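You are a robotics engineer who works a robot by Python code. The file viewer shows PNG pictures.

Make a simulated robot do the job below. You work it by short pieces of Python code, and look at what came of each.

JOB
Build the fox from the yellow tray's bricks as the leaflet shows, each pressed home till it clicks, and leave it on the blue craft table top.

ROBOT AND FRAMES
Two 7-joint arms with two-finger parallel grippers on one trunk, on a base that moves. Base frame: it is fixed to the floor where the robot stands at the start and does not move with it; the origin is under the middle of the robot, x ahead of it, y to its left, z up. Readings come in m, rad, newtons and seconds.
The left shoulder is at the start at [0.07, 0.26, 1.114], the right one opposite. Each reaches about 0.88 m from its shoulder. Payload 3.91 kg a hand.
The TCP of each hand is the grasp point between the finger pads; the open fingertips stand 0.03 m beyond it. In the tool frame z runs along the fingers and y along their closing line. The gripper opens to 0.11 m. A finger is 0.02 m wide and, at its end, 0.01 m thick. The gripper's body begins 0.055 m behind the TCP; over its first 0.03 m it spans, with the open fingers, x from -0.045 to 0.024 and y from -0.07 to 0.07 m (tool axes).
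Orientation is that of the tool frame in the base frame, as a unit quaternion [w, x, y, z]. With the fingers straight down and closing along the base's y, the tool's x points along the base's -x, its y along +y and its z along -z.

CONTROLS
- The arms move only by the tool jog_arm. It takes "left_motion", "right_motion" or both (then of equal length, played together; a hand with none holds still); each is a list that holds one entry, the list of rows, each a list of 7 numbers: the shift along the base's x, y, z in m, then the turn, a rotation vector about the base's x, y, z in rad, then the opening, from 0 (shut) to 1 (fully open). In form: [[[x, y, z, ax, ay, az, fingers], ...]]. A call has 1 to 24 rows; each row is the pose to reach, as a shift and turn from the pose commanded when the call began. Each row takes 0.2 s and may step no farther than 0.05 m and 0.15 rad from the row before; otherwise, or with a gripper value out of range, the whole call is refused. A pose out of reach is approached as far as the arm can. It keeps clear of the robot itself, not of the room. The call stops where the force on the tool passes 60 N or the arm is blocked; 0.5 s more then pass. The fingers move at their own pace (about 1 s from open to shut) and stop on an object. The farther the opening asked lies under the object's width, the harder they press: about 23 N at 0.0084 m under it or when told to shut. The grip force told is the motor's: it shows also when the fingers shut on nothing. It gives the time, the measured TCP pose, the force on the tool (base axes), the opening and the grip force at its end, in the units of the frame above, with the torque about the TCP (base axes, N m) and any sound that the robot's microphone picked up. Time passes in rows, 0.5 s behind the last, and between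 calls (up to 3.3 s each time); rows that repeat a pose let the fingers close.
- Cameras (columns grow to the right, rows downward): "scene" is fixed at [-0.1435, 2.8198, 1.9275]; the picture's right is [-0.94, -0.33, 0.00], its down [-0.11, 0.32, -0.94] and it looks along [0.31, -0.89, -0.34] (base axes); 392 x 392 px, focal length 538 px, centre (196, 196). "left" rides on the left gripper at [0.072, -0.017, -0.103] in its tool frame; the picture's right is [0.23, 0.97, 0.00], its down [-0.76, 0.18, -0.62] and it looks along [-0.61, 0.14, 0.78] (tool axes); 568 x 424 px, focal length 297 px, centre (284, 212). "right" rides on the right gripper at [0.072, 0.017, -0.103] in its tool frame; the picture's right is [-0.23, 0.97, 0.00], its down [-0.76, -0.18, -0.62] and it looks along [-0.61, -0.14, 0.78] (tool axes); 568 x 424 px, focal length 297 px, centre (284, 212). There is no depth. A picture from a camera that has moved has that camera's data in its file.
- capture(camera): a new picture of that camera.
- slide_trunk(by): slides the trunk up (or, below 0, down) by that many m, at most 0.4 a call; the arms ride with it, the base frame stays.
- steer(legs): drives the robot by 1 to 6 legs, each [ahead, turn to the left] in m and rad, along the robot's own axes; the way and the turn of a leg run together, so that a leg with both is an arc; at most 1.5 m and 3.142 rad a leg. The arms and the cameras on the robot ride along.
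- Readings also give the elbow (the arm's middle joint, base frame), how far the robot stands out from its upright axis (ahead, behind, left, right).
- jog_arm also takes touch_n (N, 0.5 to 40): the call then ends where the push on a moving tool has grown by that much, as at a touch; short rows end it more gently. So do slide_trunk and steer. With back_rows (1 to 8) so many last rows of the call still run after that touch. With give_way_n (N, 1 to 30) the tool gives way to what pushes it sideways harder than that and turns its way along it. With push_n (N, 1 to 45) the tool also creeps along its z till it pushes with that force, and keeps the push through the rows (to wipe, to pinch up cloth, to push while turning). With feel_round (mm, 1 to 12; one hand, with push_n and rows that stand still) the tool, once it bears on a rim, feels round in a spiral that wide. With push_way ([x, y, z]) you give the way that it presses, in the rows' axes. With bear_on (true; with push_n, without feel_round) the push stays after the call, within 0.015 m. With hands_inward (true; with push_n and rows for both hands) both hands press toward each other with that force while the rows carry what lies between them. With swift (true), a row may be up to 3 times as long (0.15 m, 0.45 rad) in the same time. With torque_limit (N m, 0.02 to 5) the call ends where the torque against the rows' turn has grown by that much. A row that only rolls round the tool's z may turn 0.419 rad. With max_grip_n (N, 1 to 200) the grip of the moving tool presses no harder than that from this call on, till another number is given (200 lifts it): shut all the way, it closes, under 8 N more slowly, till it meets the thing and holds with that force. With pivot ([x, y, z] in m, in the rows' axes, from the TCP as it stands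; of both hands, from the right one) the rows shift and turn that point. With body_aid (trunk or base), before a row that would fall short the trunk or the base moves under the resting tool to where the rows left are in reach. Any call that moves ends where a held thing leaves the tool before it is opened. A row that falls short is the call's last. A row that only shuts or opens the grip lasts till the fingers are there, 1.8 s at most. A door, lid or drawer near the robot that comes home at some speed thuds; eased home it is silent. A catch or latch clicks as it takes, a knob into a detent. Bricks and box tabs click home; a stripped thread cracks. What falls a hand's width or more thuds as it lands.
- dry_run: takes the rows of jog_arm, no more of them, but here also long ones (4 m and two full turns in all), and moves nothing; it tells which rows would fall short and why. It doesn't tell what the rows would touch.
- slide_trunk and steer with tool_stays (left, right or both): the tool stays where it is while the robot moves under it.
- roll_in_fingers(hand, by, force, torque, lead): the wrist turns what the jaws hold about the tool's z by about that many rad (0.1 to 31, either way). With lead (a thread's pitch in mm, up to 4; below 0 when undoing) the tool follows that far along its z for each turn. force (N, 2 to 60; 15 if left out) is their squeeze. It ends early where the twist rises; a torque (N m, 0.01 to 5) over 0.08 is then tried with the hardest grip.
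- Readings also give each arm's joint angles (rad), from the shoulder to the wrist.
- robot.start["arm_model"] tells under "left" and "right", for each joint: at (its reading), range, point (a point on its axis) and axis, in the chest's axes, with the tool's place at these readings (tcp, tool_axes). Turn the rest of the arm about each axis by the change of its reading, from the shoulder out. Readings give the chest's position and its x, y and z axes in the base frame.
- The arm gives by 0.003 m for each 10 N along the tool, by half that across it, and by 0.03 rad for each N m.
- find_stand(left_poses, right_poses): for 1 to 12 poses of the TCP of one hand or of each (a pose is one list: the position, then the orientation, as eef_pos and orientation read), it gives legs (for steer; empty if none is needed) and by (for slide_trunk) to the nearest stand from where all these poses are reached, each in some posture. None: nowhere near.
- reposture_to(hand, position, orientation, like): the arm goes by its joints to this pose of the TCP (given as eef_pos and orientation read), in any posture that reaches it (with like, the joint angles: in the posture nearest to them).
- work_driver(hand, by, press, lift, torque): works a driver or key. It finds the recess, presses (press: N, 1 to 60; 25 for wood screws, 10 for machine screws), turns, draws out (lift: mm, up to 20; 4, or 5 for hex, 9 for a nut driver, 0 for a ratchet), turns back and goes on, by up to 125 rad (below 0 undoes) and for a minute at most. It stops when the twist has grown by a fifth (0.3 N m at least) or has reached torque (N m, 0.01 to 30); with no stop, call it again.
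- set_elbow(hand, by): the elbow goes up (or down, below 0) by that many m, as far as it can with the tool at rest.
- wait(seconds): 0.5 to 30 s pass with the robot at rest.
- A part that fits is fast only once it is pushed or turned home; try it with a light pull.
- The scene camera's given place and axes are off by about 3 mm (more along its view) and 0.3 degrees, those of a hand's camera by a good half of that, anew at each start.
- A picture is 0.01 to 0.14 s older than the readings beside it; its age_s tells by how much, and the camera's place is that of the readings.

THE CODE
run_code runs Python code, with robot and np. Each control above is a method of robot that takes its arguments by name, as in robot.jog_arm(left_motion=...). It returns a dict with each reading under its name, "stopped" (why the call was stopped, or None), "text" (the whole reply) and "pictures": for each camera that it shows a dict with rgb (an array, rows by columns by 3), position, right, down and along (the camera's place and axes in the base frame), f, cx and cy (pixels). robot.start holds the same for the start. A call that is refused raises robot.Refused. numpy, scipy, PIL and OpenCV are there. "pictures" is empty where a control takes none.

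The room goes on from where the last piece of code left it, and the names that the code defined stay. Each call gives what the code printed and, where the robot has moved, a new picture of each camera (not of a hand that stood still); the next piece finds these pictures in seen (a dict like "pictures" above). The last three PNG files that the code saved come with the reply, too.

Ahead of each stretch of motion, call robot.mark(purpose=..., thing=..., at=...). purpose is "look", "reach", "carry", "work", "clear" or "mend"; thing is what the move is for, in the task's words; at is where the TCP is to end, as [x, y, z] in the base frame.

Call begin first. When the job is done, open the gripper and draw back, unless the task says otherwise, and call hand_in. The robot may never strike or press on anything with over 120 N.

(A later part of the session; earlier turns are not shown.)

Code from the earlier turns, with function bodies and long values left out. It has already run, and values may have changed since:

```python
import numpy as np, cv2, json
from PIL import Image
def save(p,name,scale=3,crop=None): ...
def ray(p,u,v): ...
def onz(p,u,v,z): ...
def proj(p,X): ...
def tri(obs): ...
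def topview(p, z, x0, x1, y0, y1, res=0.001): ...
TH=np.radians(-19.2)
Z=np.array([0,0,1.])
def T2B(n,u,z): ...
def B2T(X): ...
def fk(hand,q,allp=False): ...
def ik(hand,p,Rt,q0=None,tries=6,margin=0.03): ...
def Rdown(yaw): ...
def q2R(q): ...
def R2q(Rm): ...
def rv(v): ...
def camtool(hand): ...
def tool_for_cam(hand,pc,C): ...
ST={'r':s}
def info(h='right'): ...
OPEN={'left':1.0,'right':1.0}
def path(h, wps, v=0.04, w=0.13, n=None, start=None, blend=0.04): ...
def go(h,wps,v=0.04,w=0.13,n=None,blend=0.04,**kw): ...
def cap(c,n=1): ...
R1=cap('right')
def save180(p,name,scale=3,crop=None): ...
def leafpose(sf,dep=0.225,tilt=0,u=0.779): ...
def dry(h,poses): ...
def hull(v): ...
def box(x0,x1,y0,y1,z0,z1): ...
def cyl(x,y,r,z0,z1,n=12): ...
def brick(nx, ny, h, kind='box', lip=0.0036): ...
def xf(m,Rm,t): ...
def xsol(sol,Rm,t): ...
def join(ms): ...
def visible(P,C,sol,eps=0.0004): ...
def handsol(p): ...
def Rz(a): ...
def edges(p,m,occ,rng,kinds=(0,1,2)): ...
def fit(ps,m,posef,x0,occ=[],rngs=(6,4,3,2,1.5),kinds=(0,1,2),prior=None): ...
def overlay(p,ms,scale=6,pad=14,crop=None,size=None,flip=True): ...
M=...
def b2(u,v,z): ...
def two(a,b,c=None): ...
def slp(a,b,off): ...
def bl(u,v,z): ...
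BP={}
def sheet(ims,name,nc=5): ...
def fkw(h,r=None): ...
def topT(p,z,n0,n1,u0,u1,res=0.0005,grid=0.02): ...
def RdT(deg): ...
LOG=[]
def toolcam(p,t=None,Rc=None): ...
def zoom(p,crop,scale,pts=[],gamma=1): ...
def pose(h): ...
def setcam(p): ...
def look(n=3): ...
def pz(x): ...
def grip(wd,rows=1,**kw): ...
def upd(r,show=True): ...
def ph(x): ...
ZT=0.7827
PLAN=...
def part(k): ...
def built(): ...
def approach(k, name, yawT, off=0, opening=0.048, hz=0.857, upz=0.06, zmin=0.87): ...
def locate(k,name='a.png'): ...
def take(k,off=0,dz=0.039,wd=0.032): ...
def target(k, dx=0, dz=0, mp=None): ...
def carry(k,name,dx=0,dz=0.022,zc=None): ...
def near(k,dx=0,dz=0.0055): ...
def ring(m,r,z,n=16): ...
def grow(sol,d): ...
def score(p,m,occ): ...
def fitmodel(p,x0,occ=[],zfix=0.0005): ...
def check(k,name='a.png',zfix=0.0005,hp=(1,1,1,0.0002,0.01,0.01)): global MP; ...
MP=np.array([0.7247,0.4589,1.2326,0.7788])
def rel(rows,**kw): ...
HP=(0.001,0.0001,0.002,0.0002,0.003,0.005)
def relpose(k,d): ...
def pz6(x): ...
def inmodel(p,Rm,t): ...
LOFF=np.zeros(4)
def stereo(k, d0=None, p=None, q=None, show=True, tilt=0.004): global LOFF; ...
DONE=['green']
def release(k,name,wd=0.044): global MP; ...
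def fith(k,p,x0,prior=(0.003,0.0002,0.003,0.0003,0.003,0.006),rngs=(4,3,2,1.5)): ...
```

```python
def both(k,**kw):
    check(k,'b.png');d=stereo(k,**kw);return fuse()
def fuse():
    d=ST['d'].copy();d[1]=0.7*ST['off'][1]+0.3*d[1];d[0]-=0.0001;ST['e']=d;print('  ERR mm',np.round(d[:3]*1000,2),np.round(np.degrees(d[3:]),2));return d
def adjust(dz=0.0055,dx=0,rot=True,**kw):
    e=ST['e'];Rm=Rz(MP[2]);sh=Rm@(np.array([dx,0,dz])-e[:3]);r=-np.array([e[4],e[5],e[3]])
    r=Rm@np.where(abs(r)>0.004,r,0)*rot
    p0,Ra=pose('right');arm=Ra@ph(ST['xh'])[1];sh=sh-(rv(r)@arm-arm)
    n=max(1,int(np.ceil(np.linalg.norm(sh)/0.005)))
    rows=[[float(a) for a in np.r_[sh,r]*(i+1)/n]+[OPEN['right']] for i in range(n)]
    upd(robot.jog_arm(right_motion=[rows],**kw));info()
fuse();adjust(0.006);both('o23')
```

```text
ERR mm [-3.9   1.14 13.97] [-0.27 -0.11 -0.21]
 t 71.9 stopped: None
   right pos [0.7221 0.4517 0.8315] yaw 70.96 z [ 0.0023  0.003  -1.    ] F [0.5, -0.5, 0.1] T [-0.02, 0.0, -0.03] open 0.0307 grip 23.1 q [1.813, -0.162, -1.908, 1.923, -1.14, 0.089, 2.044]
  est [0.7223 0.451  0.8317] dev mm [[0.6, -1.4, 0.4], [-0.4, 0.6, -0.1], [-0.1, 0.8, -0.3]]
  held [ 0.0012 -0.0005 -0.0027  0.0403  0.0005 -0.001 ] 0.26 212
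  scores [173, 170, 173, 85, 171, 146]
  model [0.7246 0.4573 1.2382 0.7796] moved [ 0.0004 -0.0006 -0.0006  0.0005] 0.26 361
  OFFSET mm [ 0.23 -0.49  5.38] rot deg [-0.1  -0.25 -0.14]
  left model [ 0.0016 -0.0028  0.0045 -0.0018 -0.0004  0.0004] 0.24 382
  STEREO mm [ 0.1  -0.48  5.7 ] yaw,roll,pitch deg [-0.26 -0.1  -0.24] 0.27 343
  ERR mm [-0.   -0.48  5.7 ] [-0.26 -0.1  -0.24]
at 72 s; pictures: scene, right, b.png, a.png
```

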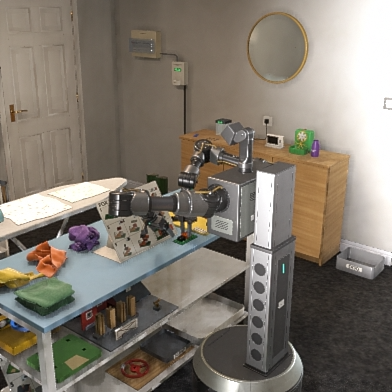

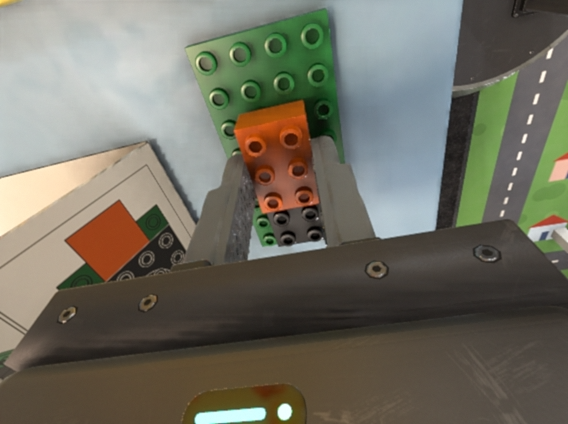

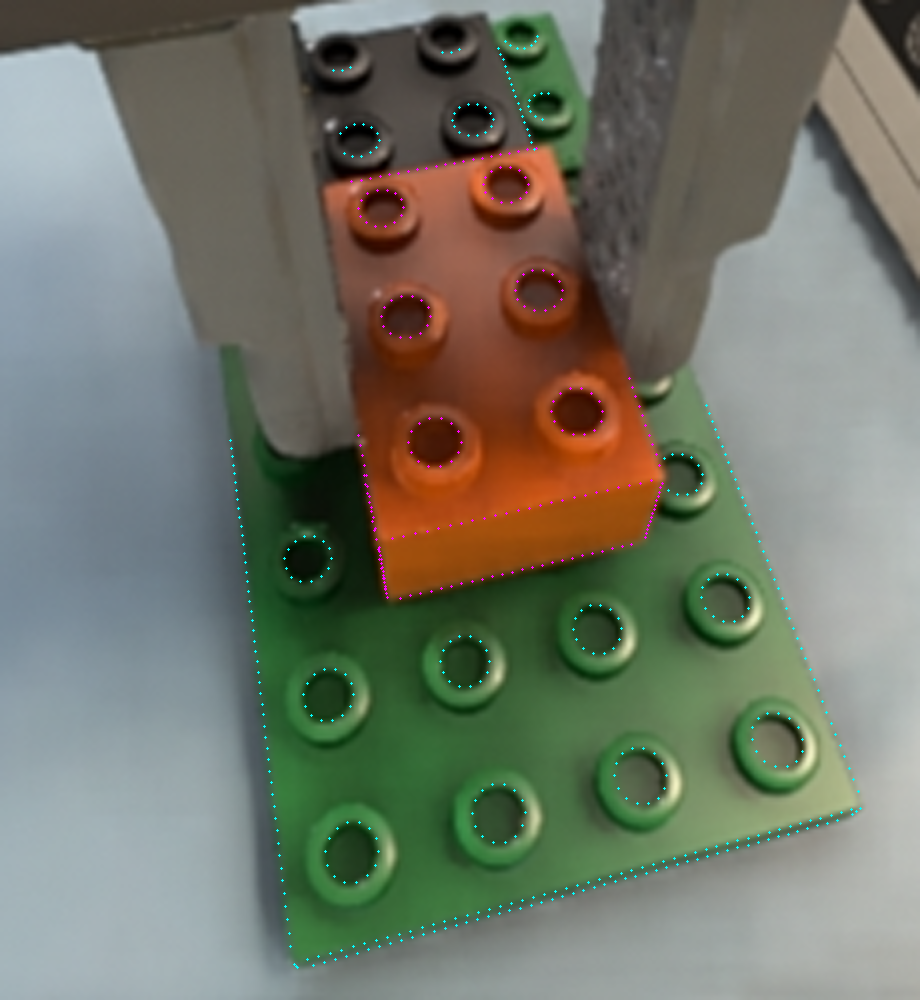

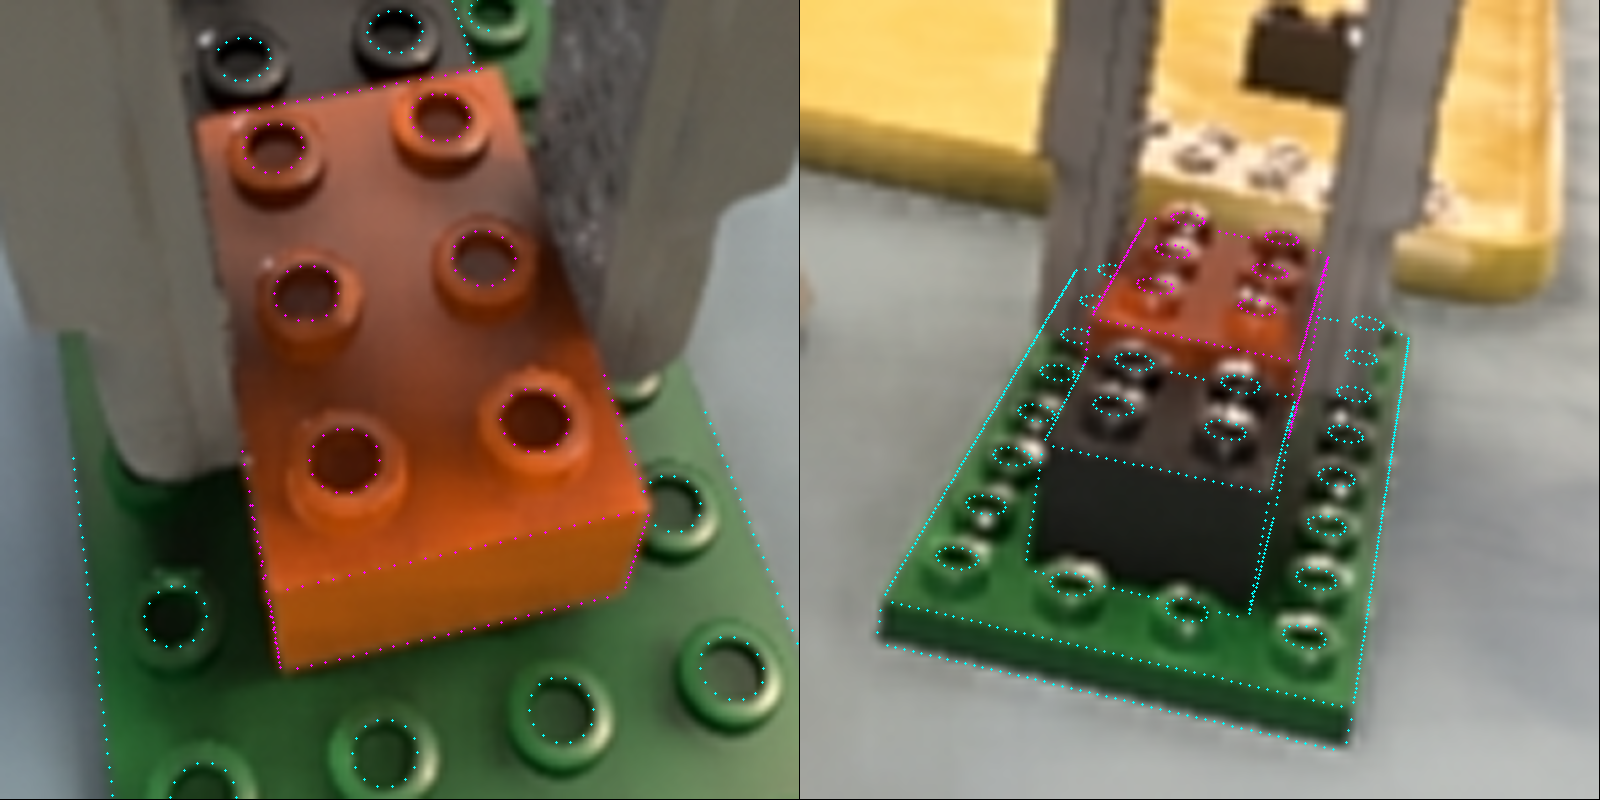

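```python
def press(k,name,F=22,n=5):
    e=ST['e'];d=-Rz(MP[2])@e[:3];robot.mark(purpose='work',thing=name,at=(pose('right')[0]+d).tolist())
    d[:2]*=0.7
    r=rel([[d[0],d[1],0]]*n,push_n=F);return 'click' in r['text']
press('o23','orange 2x3 brick');both('o23')
```

```text
t 73.1 stopped: None
  >> heard: click
   right pos [0.7208 0.4534 0.8255] yaw 70.96 z [ 0.0049 -0.0001 -1.    ] F [0.6, -2.1, 19.3] T [-0.12, 0.06, -0.02] open 0.0307 grip 23.0 q [1.799, -0.168, -1.916, 1.915, -1.14, 0.077, 2.039]
  est [0.7211 0.4528 0.8256] dev mm [[0.7, -1.1, 0.3], [-0.1, 0.8, -0.4], [-0.6, 0.3, 0.1]]
  held [ 0.0012 -0.0005 -0.0034  0.0402  0.     -0.0008] 0.29 214
  scores [144, 170, 73, 96, 169, 97]
  model [0.7243 0.459  1.2328 0.7791] moved [-0.0003  0.0017 -0.0054 -0.0005] 0.3 358
  OFFSET mm [-0.02  0.22 -0.08] rot deg [-0.32 -0.14  0.14]
  left model [ 0.0021 -0.0041  0.0045 -0.0012 -0.0002  0.0004] 0.24 369
  STEREO mm [-0.23  0.24  0.34] yaw,roll,pitch deg [ 0.01 -0.26 -0.1 ] 0.3 351
  ERR mm [-0.33  0.22  0.34] [ 0.01 -0.26 -0.1 ]
at 73 s; pictures: scene, right, b.png, a.png
```

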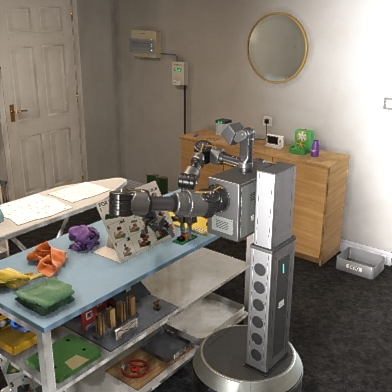

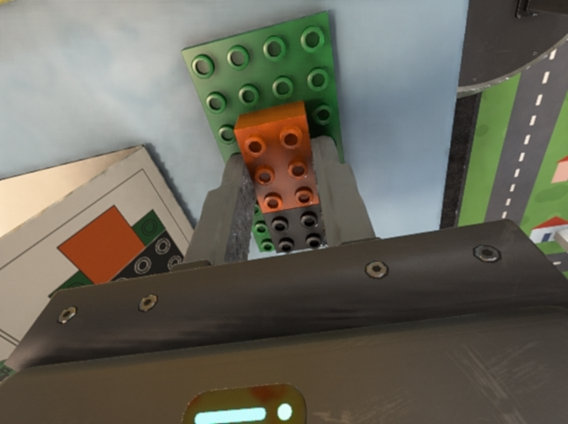

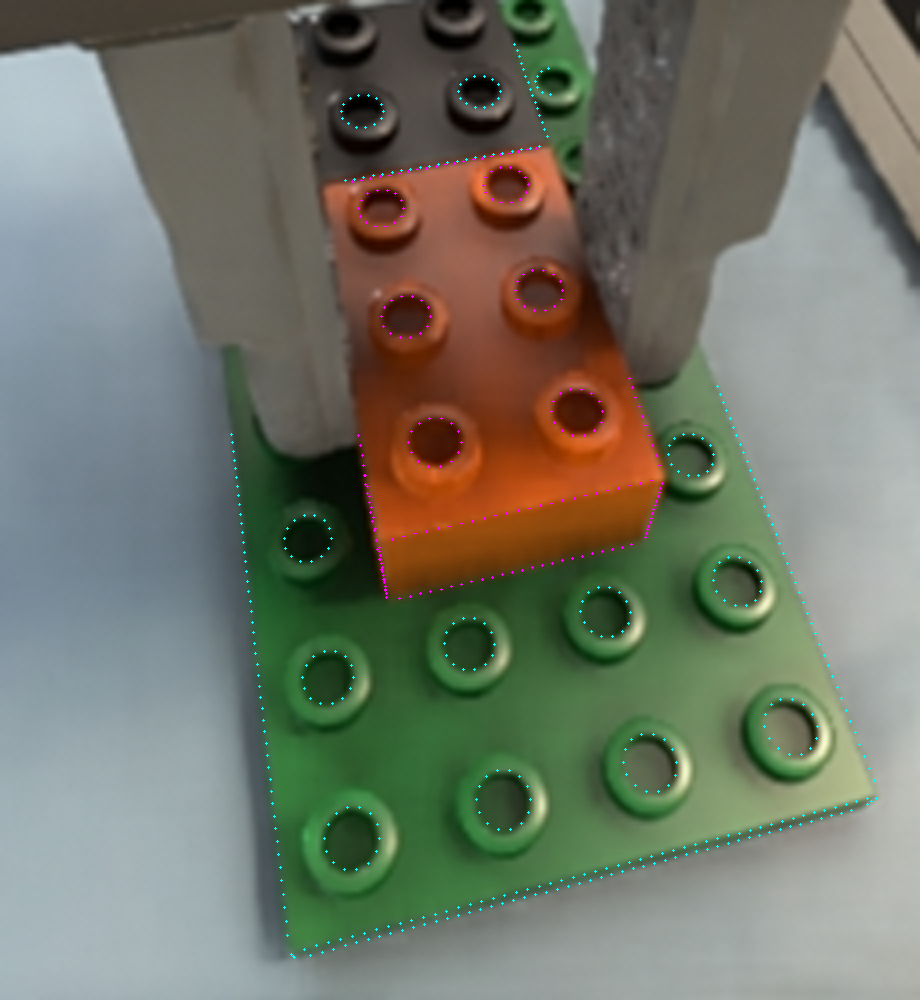

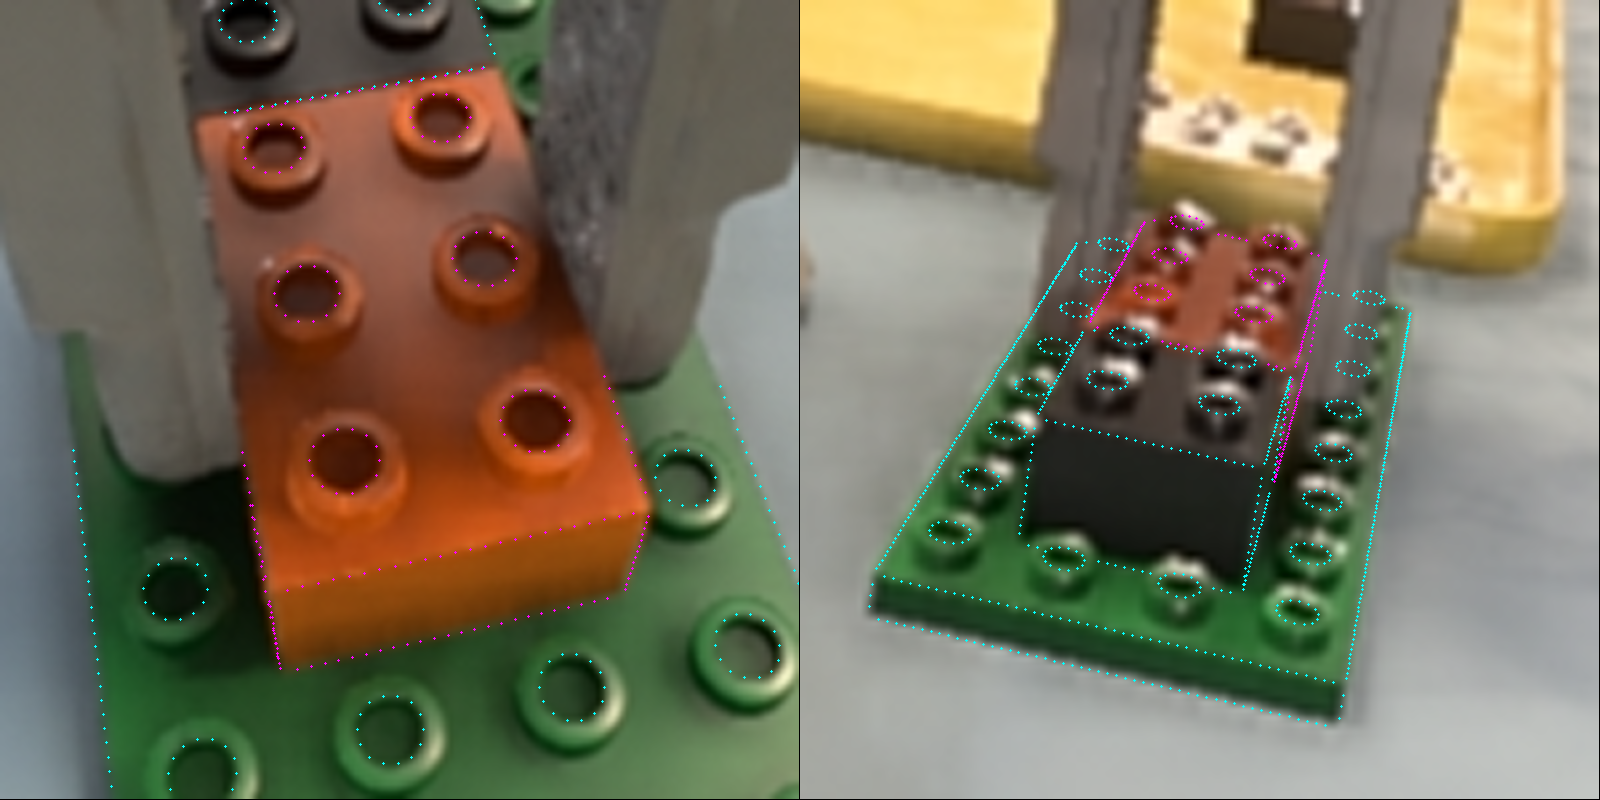

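```python
r=upd(robot.wait(seconds=0.5));info()
Fz=r['right_ft_force'][2]
if Fz>4: rel([[0,0,0.0003*(Fz-1)]])
release('o23','orange 2x3 brick')
approach('o22a','orange 2x2 brick',110)
```

```text
t 73.6 stopped: None
   right pos [0.7208 0.4534 0.8253] yaw 70.96 z [ 0.0049 -0.0001 -1.    ] F [0.1, -2.8, 20.2] T [-0.13, 0.05, 0.01] open 0.0307 grip 22.8 q [1.799, -0.168, -1.916, 1.915, -1.14, 0.077, 2.039]
 t 74.1 stopped: None
   right pos [0.7205 0.4535 0.8254] yaw 71.01 z [ 0.0044 -0.0007 -1.    ] F [-1.3, -1.7, 7.2] T [-0.07, -0.09, -0.05] open 0.0307 grip 22.5 q [1.801, -0.168, -1.915, 1.92, -1.141, 0.077, 2.042]
 t 75.1 stopped: None
   right pos [0.7211 0.4534 0.8252] yaw 70.96 z [ 0.0042  0.0008 -1.    ] F [-0.1, 0.0, -0.4] T [0.03, -0.01, 0.01] open 0.0436 grip 0.0 q [1.799, -0.166, -1.915, 1.918, -1.141, 0.075, 2.04]
  est [0.7214 0.4527 0.8253] dev mm [[0.7, -1.2, 0.3], [-0.2, 0.8, -0.5], [-0.4, 0.5, 0.2]]
  scores [406, 406, 271, 359, 405, 245]
  model [0.7242 0.4596 1.2329 0.7789] moved [-0.0001  0.0007  0.0001 -0.0002] 0.3 764
 t 78.3 stopped: None
   right pos [0.6744 0.0335 0.8567] yaw 91.07 z [-0.0009 -0.0038 -1.    ] F [0.6, 0.1, 0.5] T [-0.01, 0.01, -0.04] open 0.0469 grip 0.0 q [1.979, 0.86, -2.18, 1.963, -1.204, 0.124, 0.674]
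  est [0.6748 0.0332 0.857 ] dev mm [[0.8, -0.6, 0.6], [-0.3, -0.5, -0.7], [-0.5, 1.1, 0.1]]
  brick [0.671  0.0388 1.5853 0.7823] moved [-0.0024  0.0046 -0.0005 -0.0004] 0.25 203
at 78 s; pictures: scene, right, a.png
```

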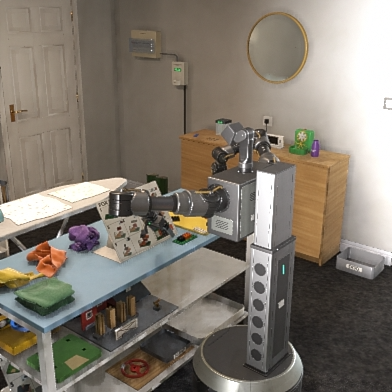

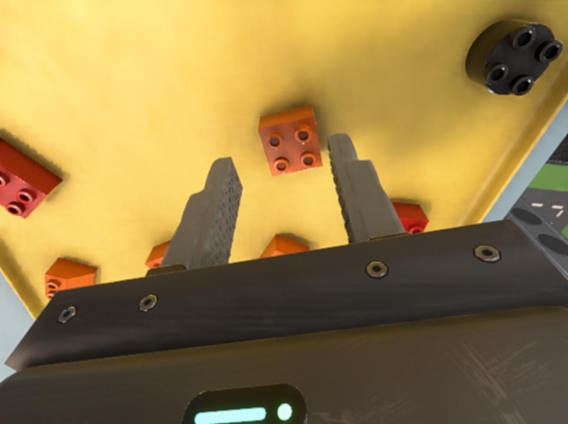

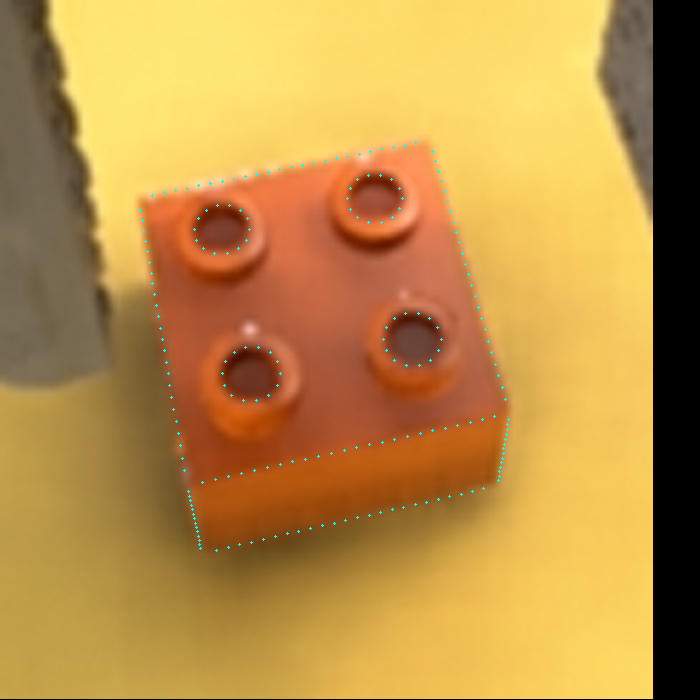

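```python
def release(k,name,wd=0.044):
    global MP
    robot.mark(purpose='clear',thing=name,at=(pose('right')[0]+0.05*Z).tolist())
    u_=max(0,0.0003*(ST['r']['right_ft_force'][2]-1));g=wd/0.11
    upd(robot.jog_arm(right_motion=[[[0,0,u_,0,0,0,OPEN['right']],[0,0,u_,0,0,0,g]]]));OPEN['right']=g;info()
    if k not in DONE: DONE.append(k)
    p=look();x,e,n=fitmodel(p,MP);print('  model',x,'moved',x-MP,round(e,2),n);MP=x
if take('o22a',dz=0.041):
    carry('o22a','orange 2x2 brick',dx=-0.005,dz=0.013);stereo('o22a');e=fuse()
    if abs(e[0]+0.005)<0.004 and abs(e[1])<0.004: adjust(0.006);both('o22a')
```

```text
t 79.5 stopped: None
   right pos [0.6681 0.0396 0.8222] yaw 91.12 z [-0.0044 -0.0018 -1.    ] F [0.2, -0.2, -1.0] T [-0.01, -0.01, -0.01] open 0.0469 grip 0.1 q [1.897, 0.862, -2.185, 1.972, -1.159, 0.051, 0.682]
 t 80.4 stopped: None
   right pos [0.6686 0.0397 0.8225] yaw 91.08 z [ 0.0046 -0.0013 -1.    ] F [0.3, 0.0, 1.2] T [-0.01, -0.01, 0.0] open 0.0307 grip 23.0 q [1.897, 0.867, -2.183, 1.974, -1.154, 0.045, 0.681]
  est [0.6694 0.0392 0.8226] dev mm [[1.5, -0.9, 0.1], [-0.6, -0.0, -0.6], [-0.9, 0.9, 0.5]]
  held [ 0.0002 -0.0006 -0.001   0.04   -0.      0.0023] 0.34 160
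  gripped True
 t 83.4 stopped: None
   right pos [0.7056 0.4097 0.8366] yaw 70.74 z [-0.002   0.0032 -1.    ] F [0.6, 0.5, 1.2] T [-0.04, -0.04, 0.0] open 0.0307 grip 22.7 q [1.819, -0.047, -1.906, 2.053, -1.152, 0.059, 2.053]
  est [0.7058 0.4097 0.8373] dev mm [[0.3, -0.1, 1.3], [-0.4, -0.4, -0.7], [0.1, 0.5, -0.7]]
  held [ 0.0003 -0.0006 -0.0015  0.0399 -0.0007  0.0041] 0.36 156
  scores [90, 90, 90, 38, 90, 90]
  model [0.7253 0.4592 1.2293 0.779 ] moved [ 0.0011 -0.0004 -0.0036  0.0001] 0.21 157
  OFFSET mm [-5.39  1.38 11.9 ] rot deg [0.21 0.11 0.18]
  left model [ 0.0006 -0.0038  0.0062 -0.0008 -0.0014  0.0001] 0.28 591
  STEREO mm [-5.88  1.35 12.99] yaw,roll,pitch deg [0.06 0.24 0.16] 0.29 284
  ERR mm [-5.98  1.37 12.99] [0.06 0.24 0.16]
 t 84.2 stopped: None
   right pos [0.7092 0.4157 0.8311] yaw 70.71 z [-0.0031  0.0015 -1.    ] F [-0.8, -1.0, -0.5] T [0.01, 0.02, -0.02] open 0.0307 grip 23.1 q [1.806, -0.065, -1.911, 2.026, -1.152, 0.056, 2.046]
  est [0.7096 0.4152 0.8319] dev mm [[0.7, -0.9, 1.4], [-0.4, 0.3, -0.7], [-0.3, 0.7, -0.8]]
  held [ 0.0004 -0.0006 -0.0019  0.0398 -0.0014  0.0057] 0.34 158
  scores [129, 102, 129, 61, 129, 103]
  model [0.7263 0.4596 1.2264 0.7794] moved [ 0.0009  0.0004 -0.0029  0.0004] 0.22 221
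  OFFSET mm [0.27 0.28 6.23] rot deg [0.29 0.29 0.3 ]
  left model [-0.0001 -0.0036  0.0062 -0.0013 -0.0006  0.001 ] 0.28 579
  STEREO mm [-0.12  0.26  7.01] yaw,roll,pitch deg [0.18 0.31 0.36] 0.27 277
  ERR mm [-0.22  0.27  7.01] [0.18 0.31 0.36]
at 84 s; pictures: scene, right, b.png, a.png
```

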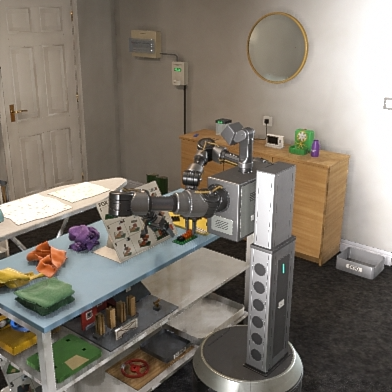

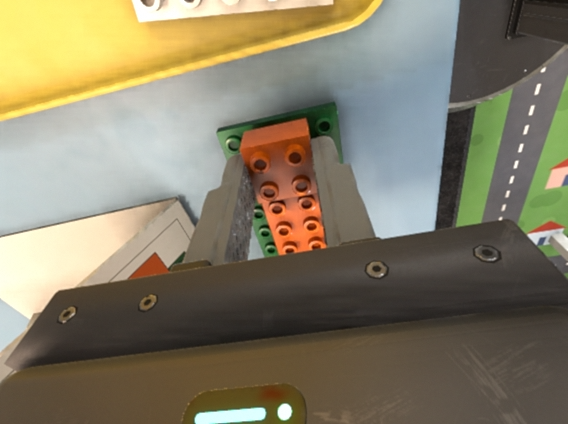

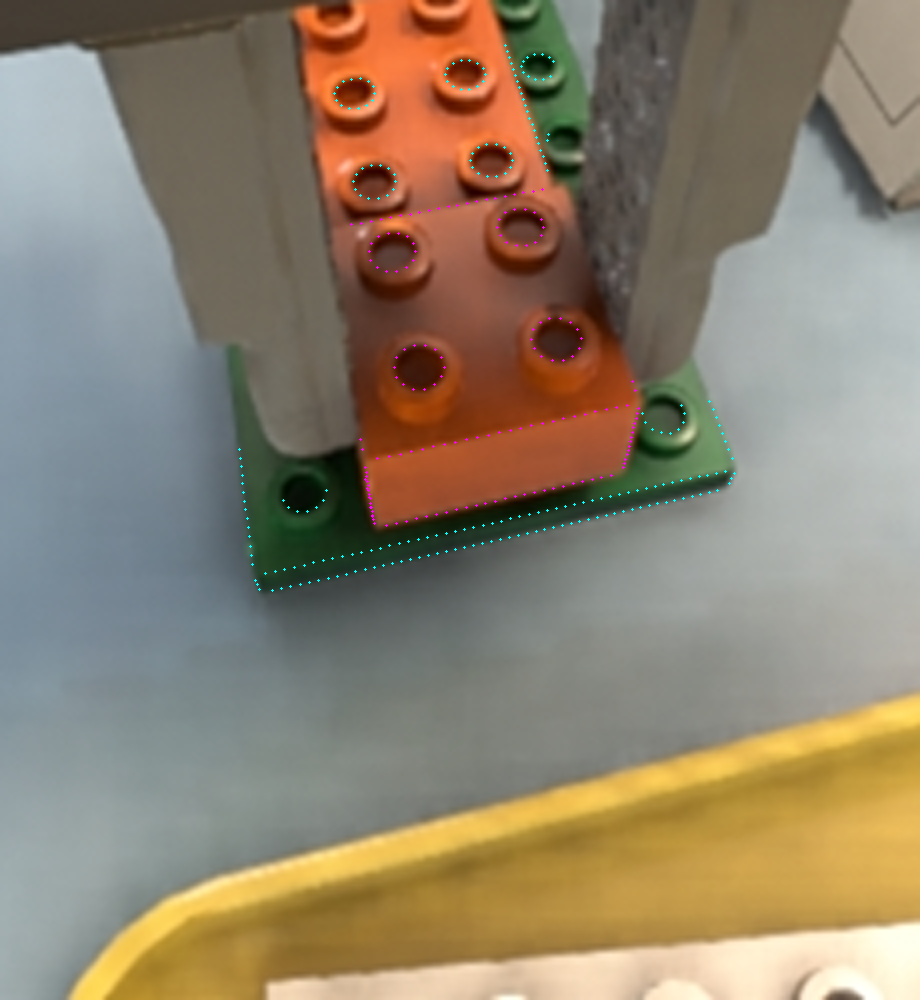

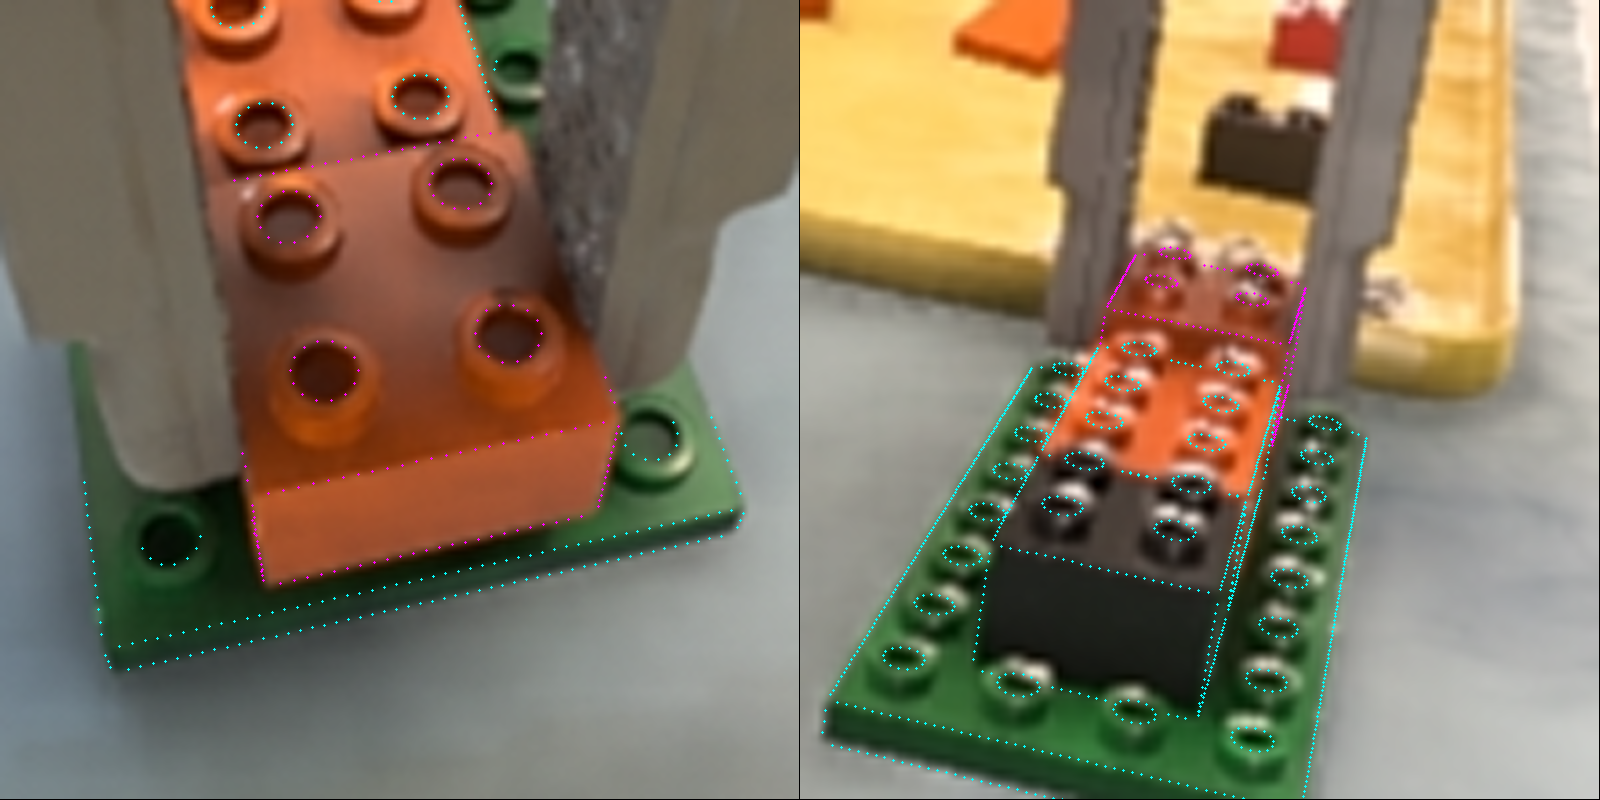

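```python
ST['e'][0]=0
ok=press('o22a','orange 2x2 brick',n=6);both('o22a')
```

```text
t 85.7 stopped: None
  >> heard: click
   right pos [0.7086 0.4165 0.8241] yaw 70.72 z [-0.0003  0.0021 -1.    ] F [-1.4, -0.4, 20.1] T [-0.04, 0.01, -0.02] open 0.0307 grip 23.0 q [1.789, -0.068, -1.922, 2.016, -1.15, 0.038, 2.037]
  est [0.7089 0.4158 0.8249] dev mm [[0.6, -1.4, 1.5], [-0.6, 1.1, -1.2], [0.0, 0.3, -0.3]]
  held [ 0.0004 -0.0006 -0.0022  0.0398 -0.002   0.0078] 0.34 158
  scores [101, 101, 55, 100, 100, 94]
  model [0.7256 0.4604 1.2283 0.7795] moved [-0.0007  0.0008  0.002   0.0001] 0.26 171
  OFFSET mm [-0.    0.16 -0.83] rot deg [0.18 0.33 0.18]
  left model [ 0.0006 -0.0036  0.0068 -0.0016 -0.0008  0.0004] 0.25 586
  STEREO mm [-0.25  0.03 -0.33] yaw,roll,pitch deg [0.03 0.18 0.39] 0.36 248
  ERR mm [-0.35  0.12 -0.33] [0.03 0.18 0.39]
at 86 s; pictures: scene, right, b.png, a.png
```

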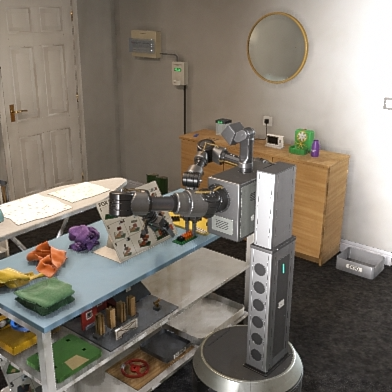

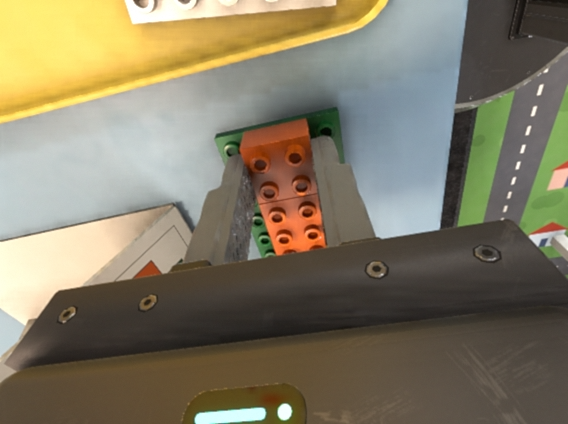

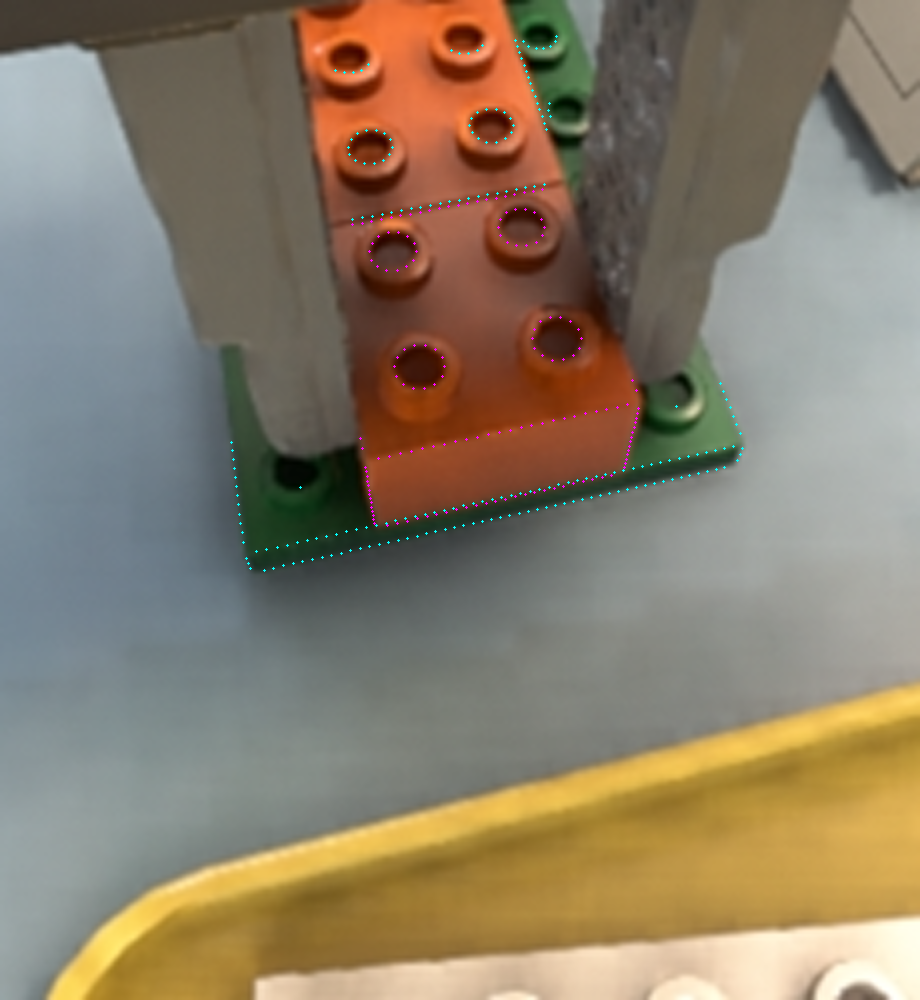

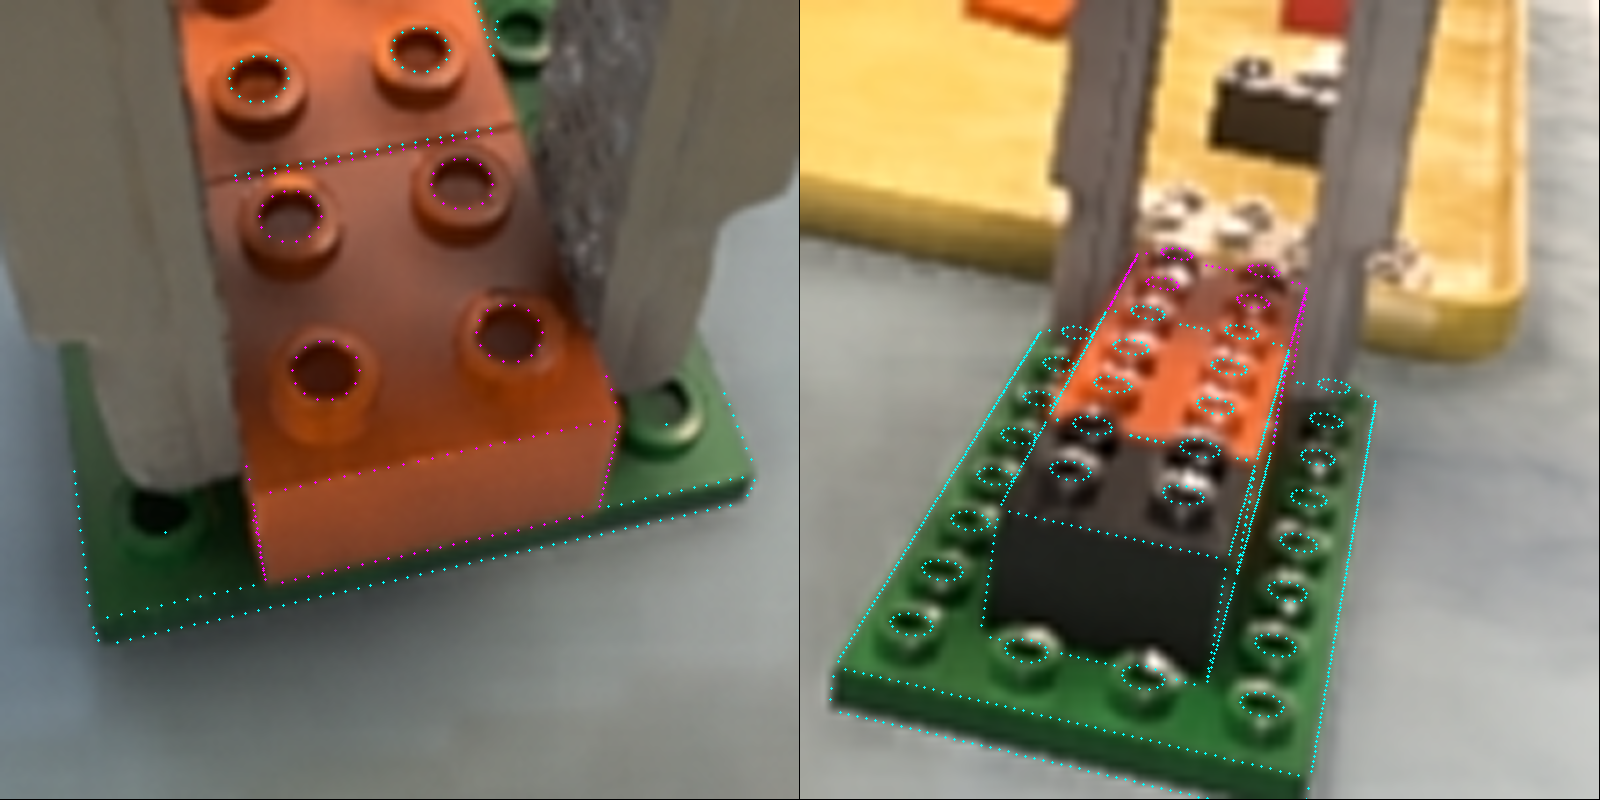

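```python
for i,p in enumerate(LOG): print(i,B2T(p['tcp']),end=';')
pk=[p for p in LOG if np.linalg.norm(p['tcp']-[0.5829,-0.0786,0.8565])<0.002][0]
pk2=[p for p in LOG if np.linalg.norm(p['tcp']-[0.5853,-0.072,0.823])<0.002][0]
x,e,n=fit([pk],M['wsl'],pz,list(BP['wsl'][:3]+np.array([0.0005,0.004,0]))+[ZT-0.0005],rngs=(6,4,3,2,1.5),prior=[1,1,9,0.0005]);print(x,e,n,B2T([x[0],x[1],0]),np.degrees(x[2]-TH));BP['wsl']=x
Image.fromarray(overlay(pk,[xf(M['wsl'],*pz(x))],size=700,pad=35)).save('a.png')
po=LOG[-1]
Image.fromarray(np.vstack([np.hstack([topT(p,z,0.015,0.075,u0,u0+0.08,0.0002,0.01)[:300,:400] for p,u0 in((pk,0.02),(pk2,0.04),(R1,0.02),(po,0.44))]) for z in(0.783,0.791,0.795,0.80)])).save('b.png')
```

```text
0 [0.287  0.044  0.8634];1 [0.2878 0.045  0.8644];2 [0.2996 0.0501 0.8339];3 [0.3004 0.0502 0.8151];4 [0.0862 0.6264 0.8232];5 [0.0859 0.6256 0.8118];6 [0.0858 0.6261 0.8116];7 [0.1286 0.0409 0.8565];8 [0.1287 0.048  0.823 ];9 [0.0859 0.6292 0.8384];10 [0.0843 0.6278 0.8303];11 [0.0843 0.6278 0.8303];12 [0.0851 0.6272 0.8282];13 [0.0852 0.627  0.8285];14 [0.0871 0.6278 0.8228];15 [0.0862 0.6282 0.8224];16 [0.219  0.3776 0.8563];17 [0.2159 0.3766 0.8233];18 [0.0839 0.5836 0.8393];19 [0.0861 0.5869 0.8317];20 [0.0844 0.5883 0.8256];21 [0.0847 0.5883 0.8253];22 [0.1786 0.1768 0.857 ];23 [0.1715 0.1807 0.8226];24 [0.0841 0.5425 0.8373];25 [0.0858 0.549  0.8319];26 [0.085  0.5493 0.8249];[ 0.518  -0.0459 -2.1806  0.7823] 0.19838764185391622 154 [0.0565 0.0505 0.    ] -105.74053535416274
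at 86 s; pictures: a.png, b.png
```

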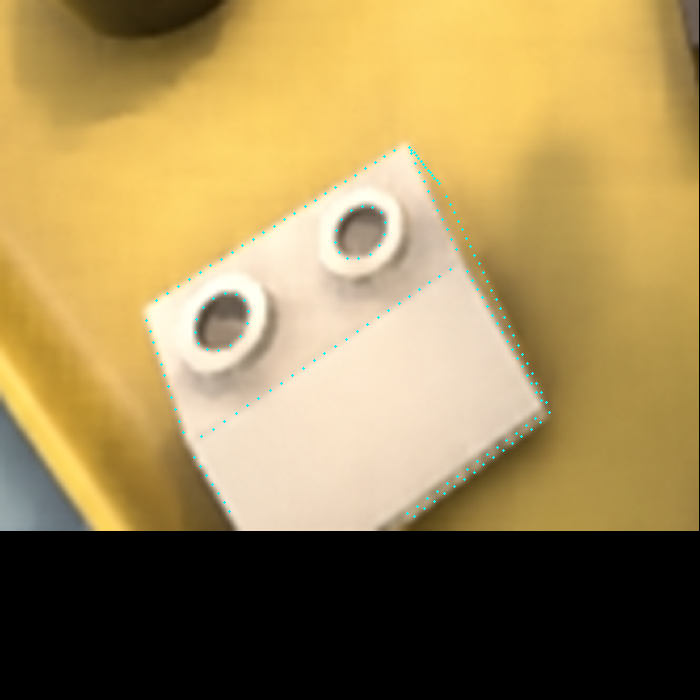

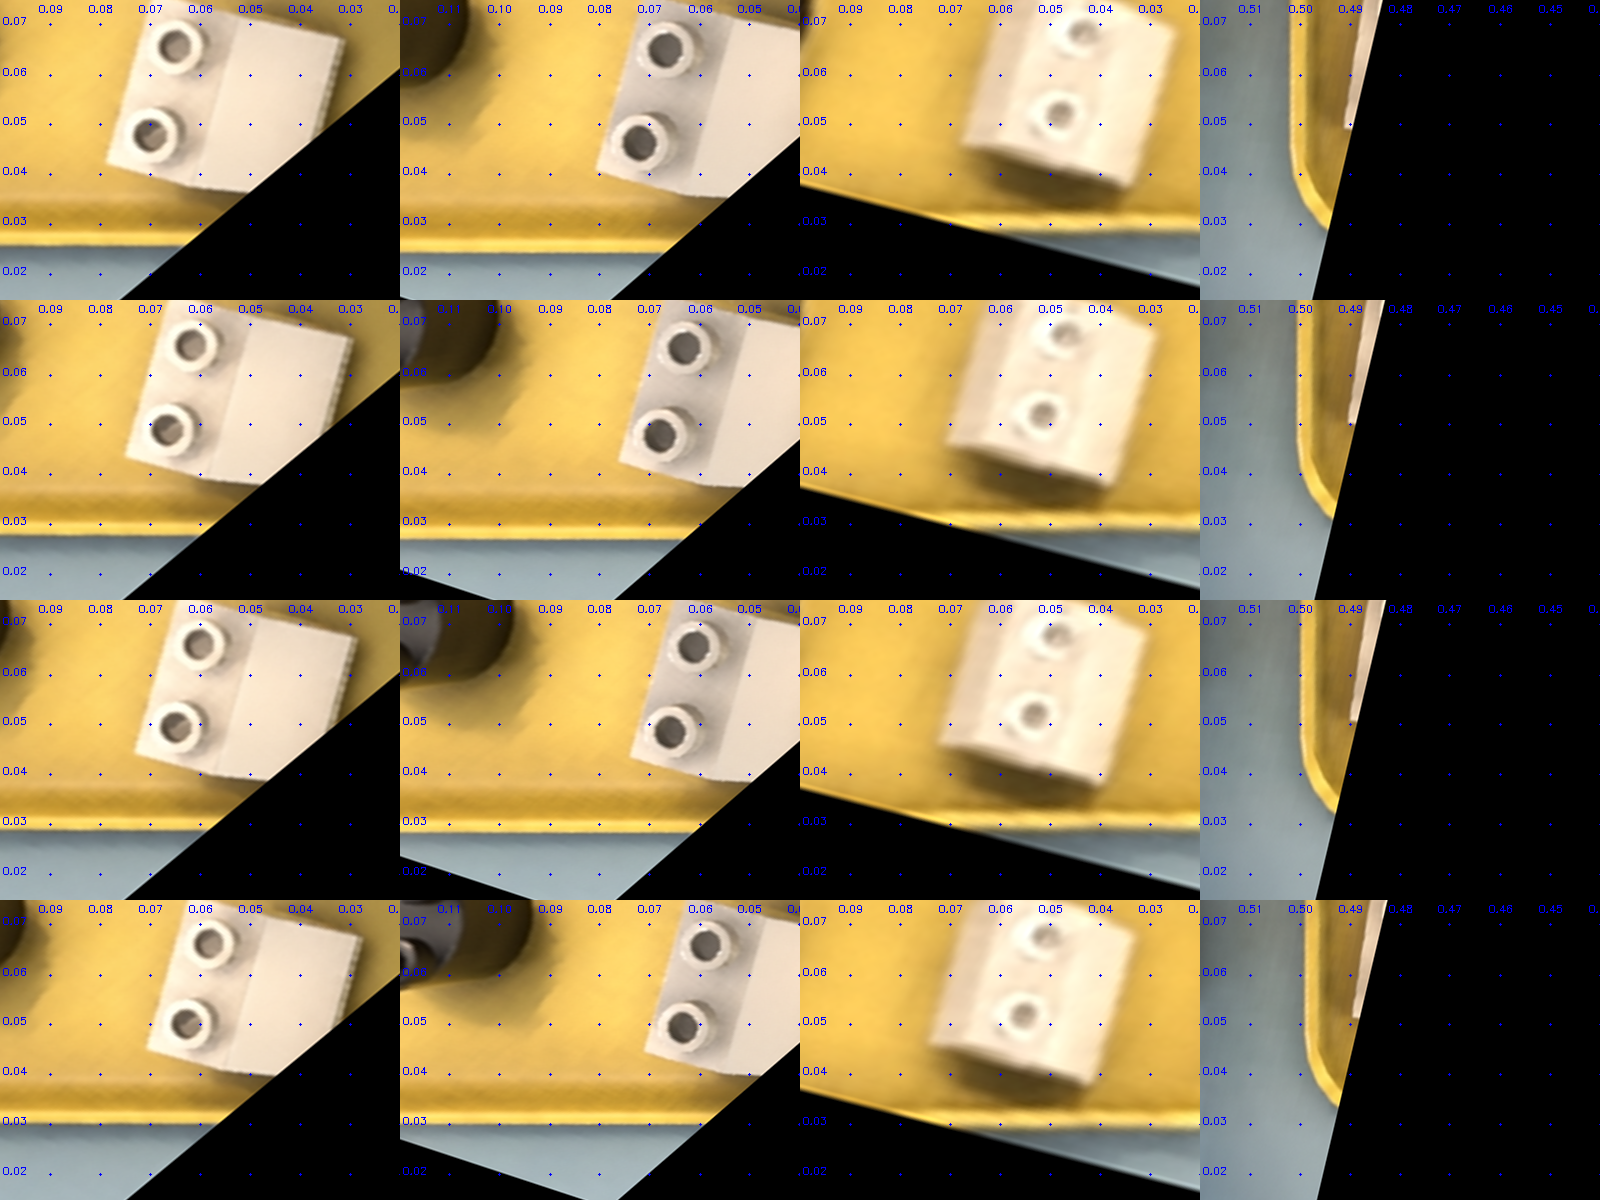

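```python
x=BP['wsl'];p0,Ra=pose('right')
ok=dry('right',[(p0+0.06*Z,Ra),(T2B(0.07,0.3,0.885),RdT(170)),([x[0],x[1],0.86],RdT(254.3)),([x[0],x[1],0.826],RdT(254.3))])
if ok:
    release('o22a','orange 2x2 brick')
    p=approach('wsl','white slope brick',255,off=0.005,opening=0.046,hz=0.86)
    Image.fromarray(np.vstack([np.hstack([topT(p_,z,0.015,0.075,u0,u0+0.08,0.0002,0.01)[:300,:400] for p_,u0 in((pk,0.02),(p,0.02))]) for z in(0.791,0.795,0.80)])).save('b.png')
    q=cap('left',4);Rm,t=pz(MP);q2=dict(q,position=q['position']-LOFF[[0,1,3]])
    Image.fromarray(zoom(q,(215,150,300,200),12,proj(q2,[T2B(n,0.4995,z) for n in(0.05,0.07,0.15) for z in(0.7793,0.79,0.795,0.80)]))[::-1,::-1]).save('c.png')
```

```text
every row is in reach
 t 86.7 stopped: None
   right pos [0.7094 0.4157 0.8208] yaw 70.76 z [-0.0017  0.002  -1.    ] F [-0.5, -1.0, 0.0] T [0.04, 0.01, 0.01] open 0.0435 grip 0.1 q [1.784, -0.068, -1.925, 2.018, -1.15, 0.033, 2.037]
  est [0.7094 0.4154 0.8213] dev mm [[-0.0, -0.6, 0.9], [-0.1, 0.5, -0.5], [0.1, 0.1, -0.4]]
  scores [310, 312, 310, 310, 178, 312]
  model [0.7257 0.4603 1.2313 0.7786] moved [ 0.0001 -0.0002  0.003  -0.0009] 0.3 519
 t 92.0 stopped: None
   right pos [ 0.5134 -0.0494  0.8598] yaw -125.22 z [-0.0053 -0.0021 -1.    ] F [-0.9, 0.1, 0.5] T [-0.04, -0.02, -0.01] open 0.0463 grip 0.0 q [2.161, 1.398, -2.206, 2.15, -1.475, 0.047, -2.159]
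  est [ 0.5134 -0.0492  0.8602] dev mm [[-0.2, 0.3, 0.8], [0.0, -0.7, -0.3], [0.1, 0.4, -0.5]]
  brick [ 0.5163 -0.0465 -2.1774  0.7834] moved [-0.0017 -0.0006  0.0033  0.0007] 0.28 203
at 92 s; pictures: scene, right, a.png, b.png, c.png
```

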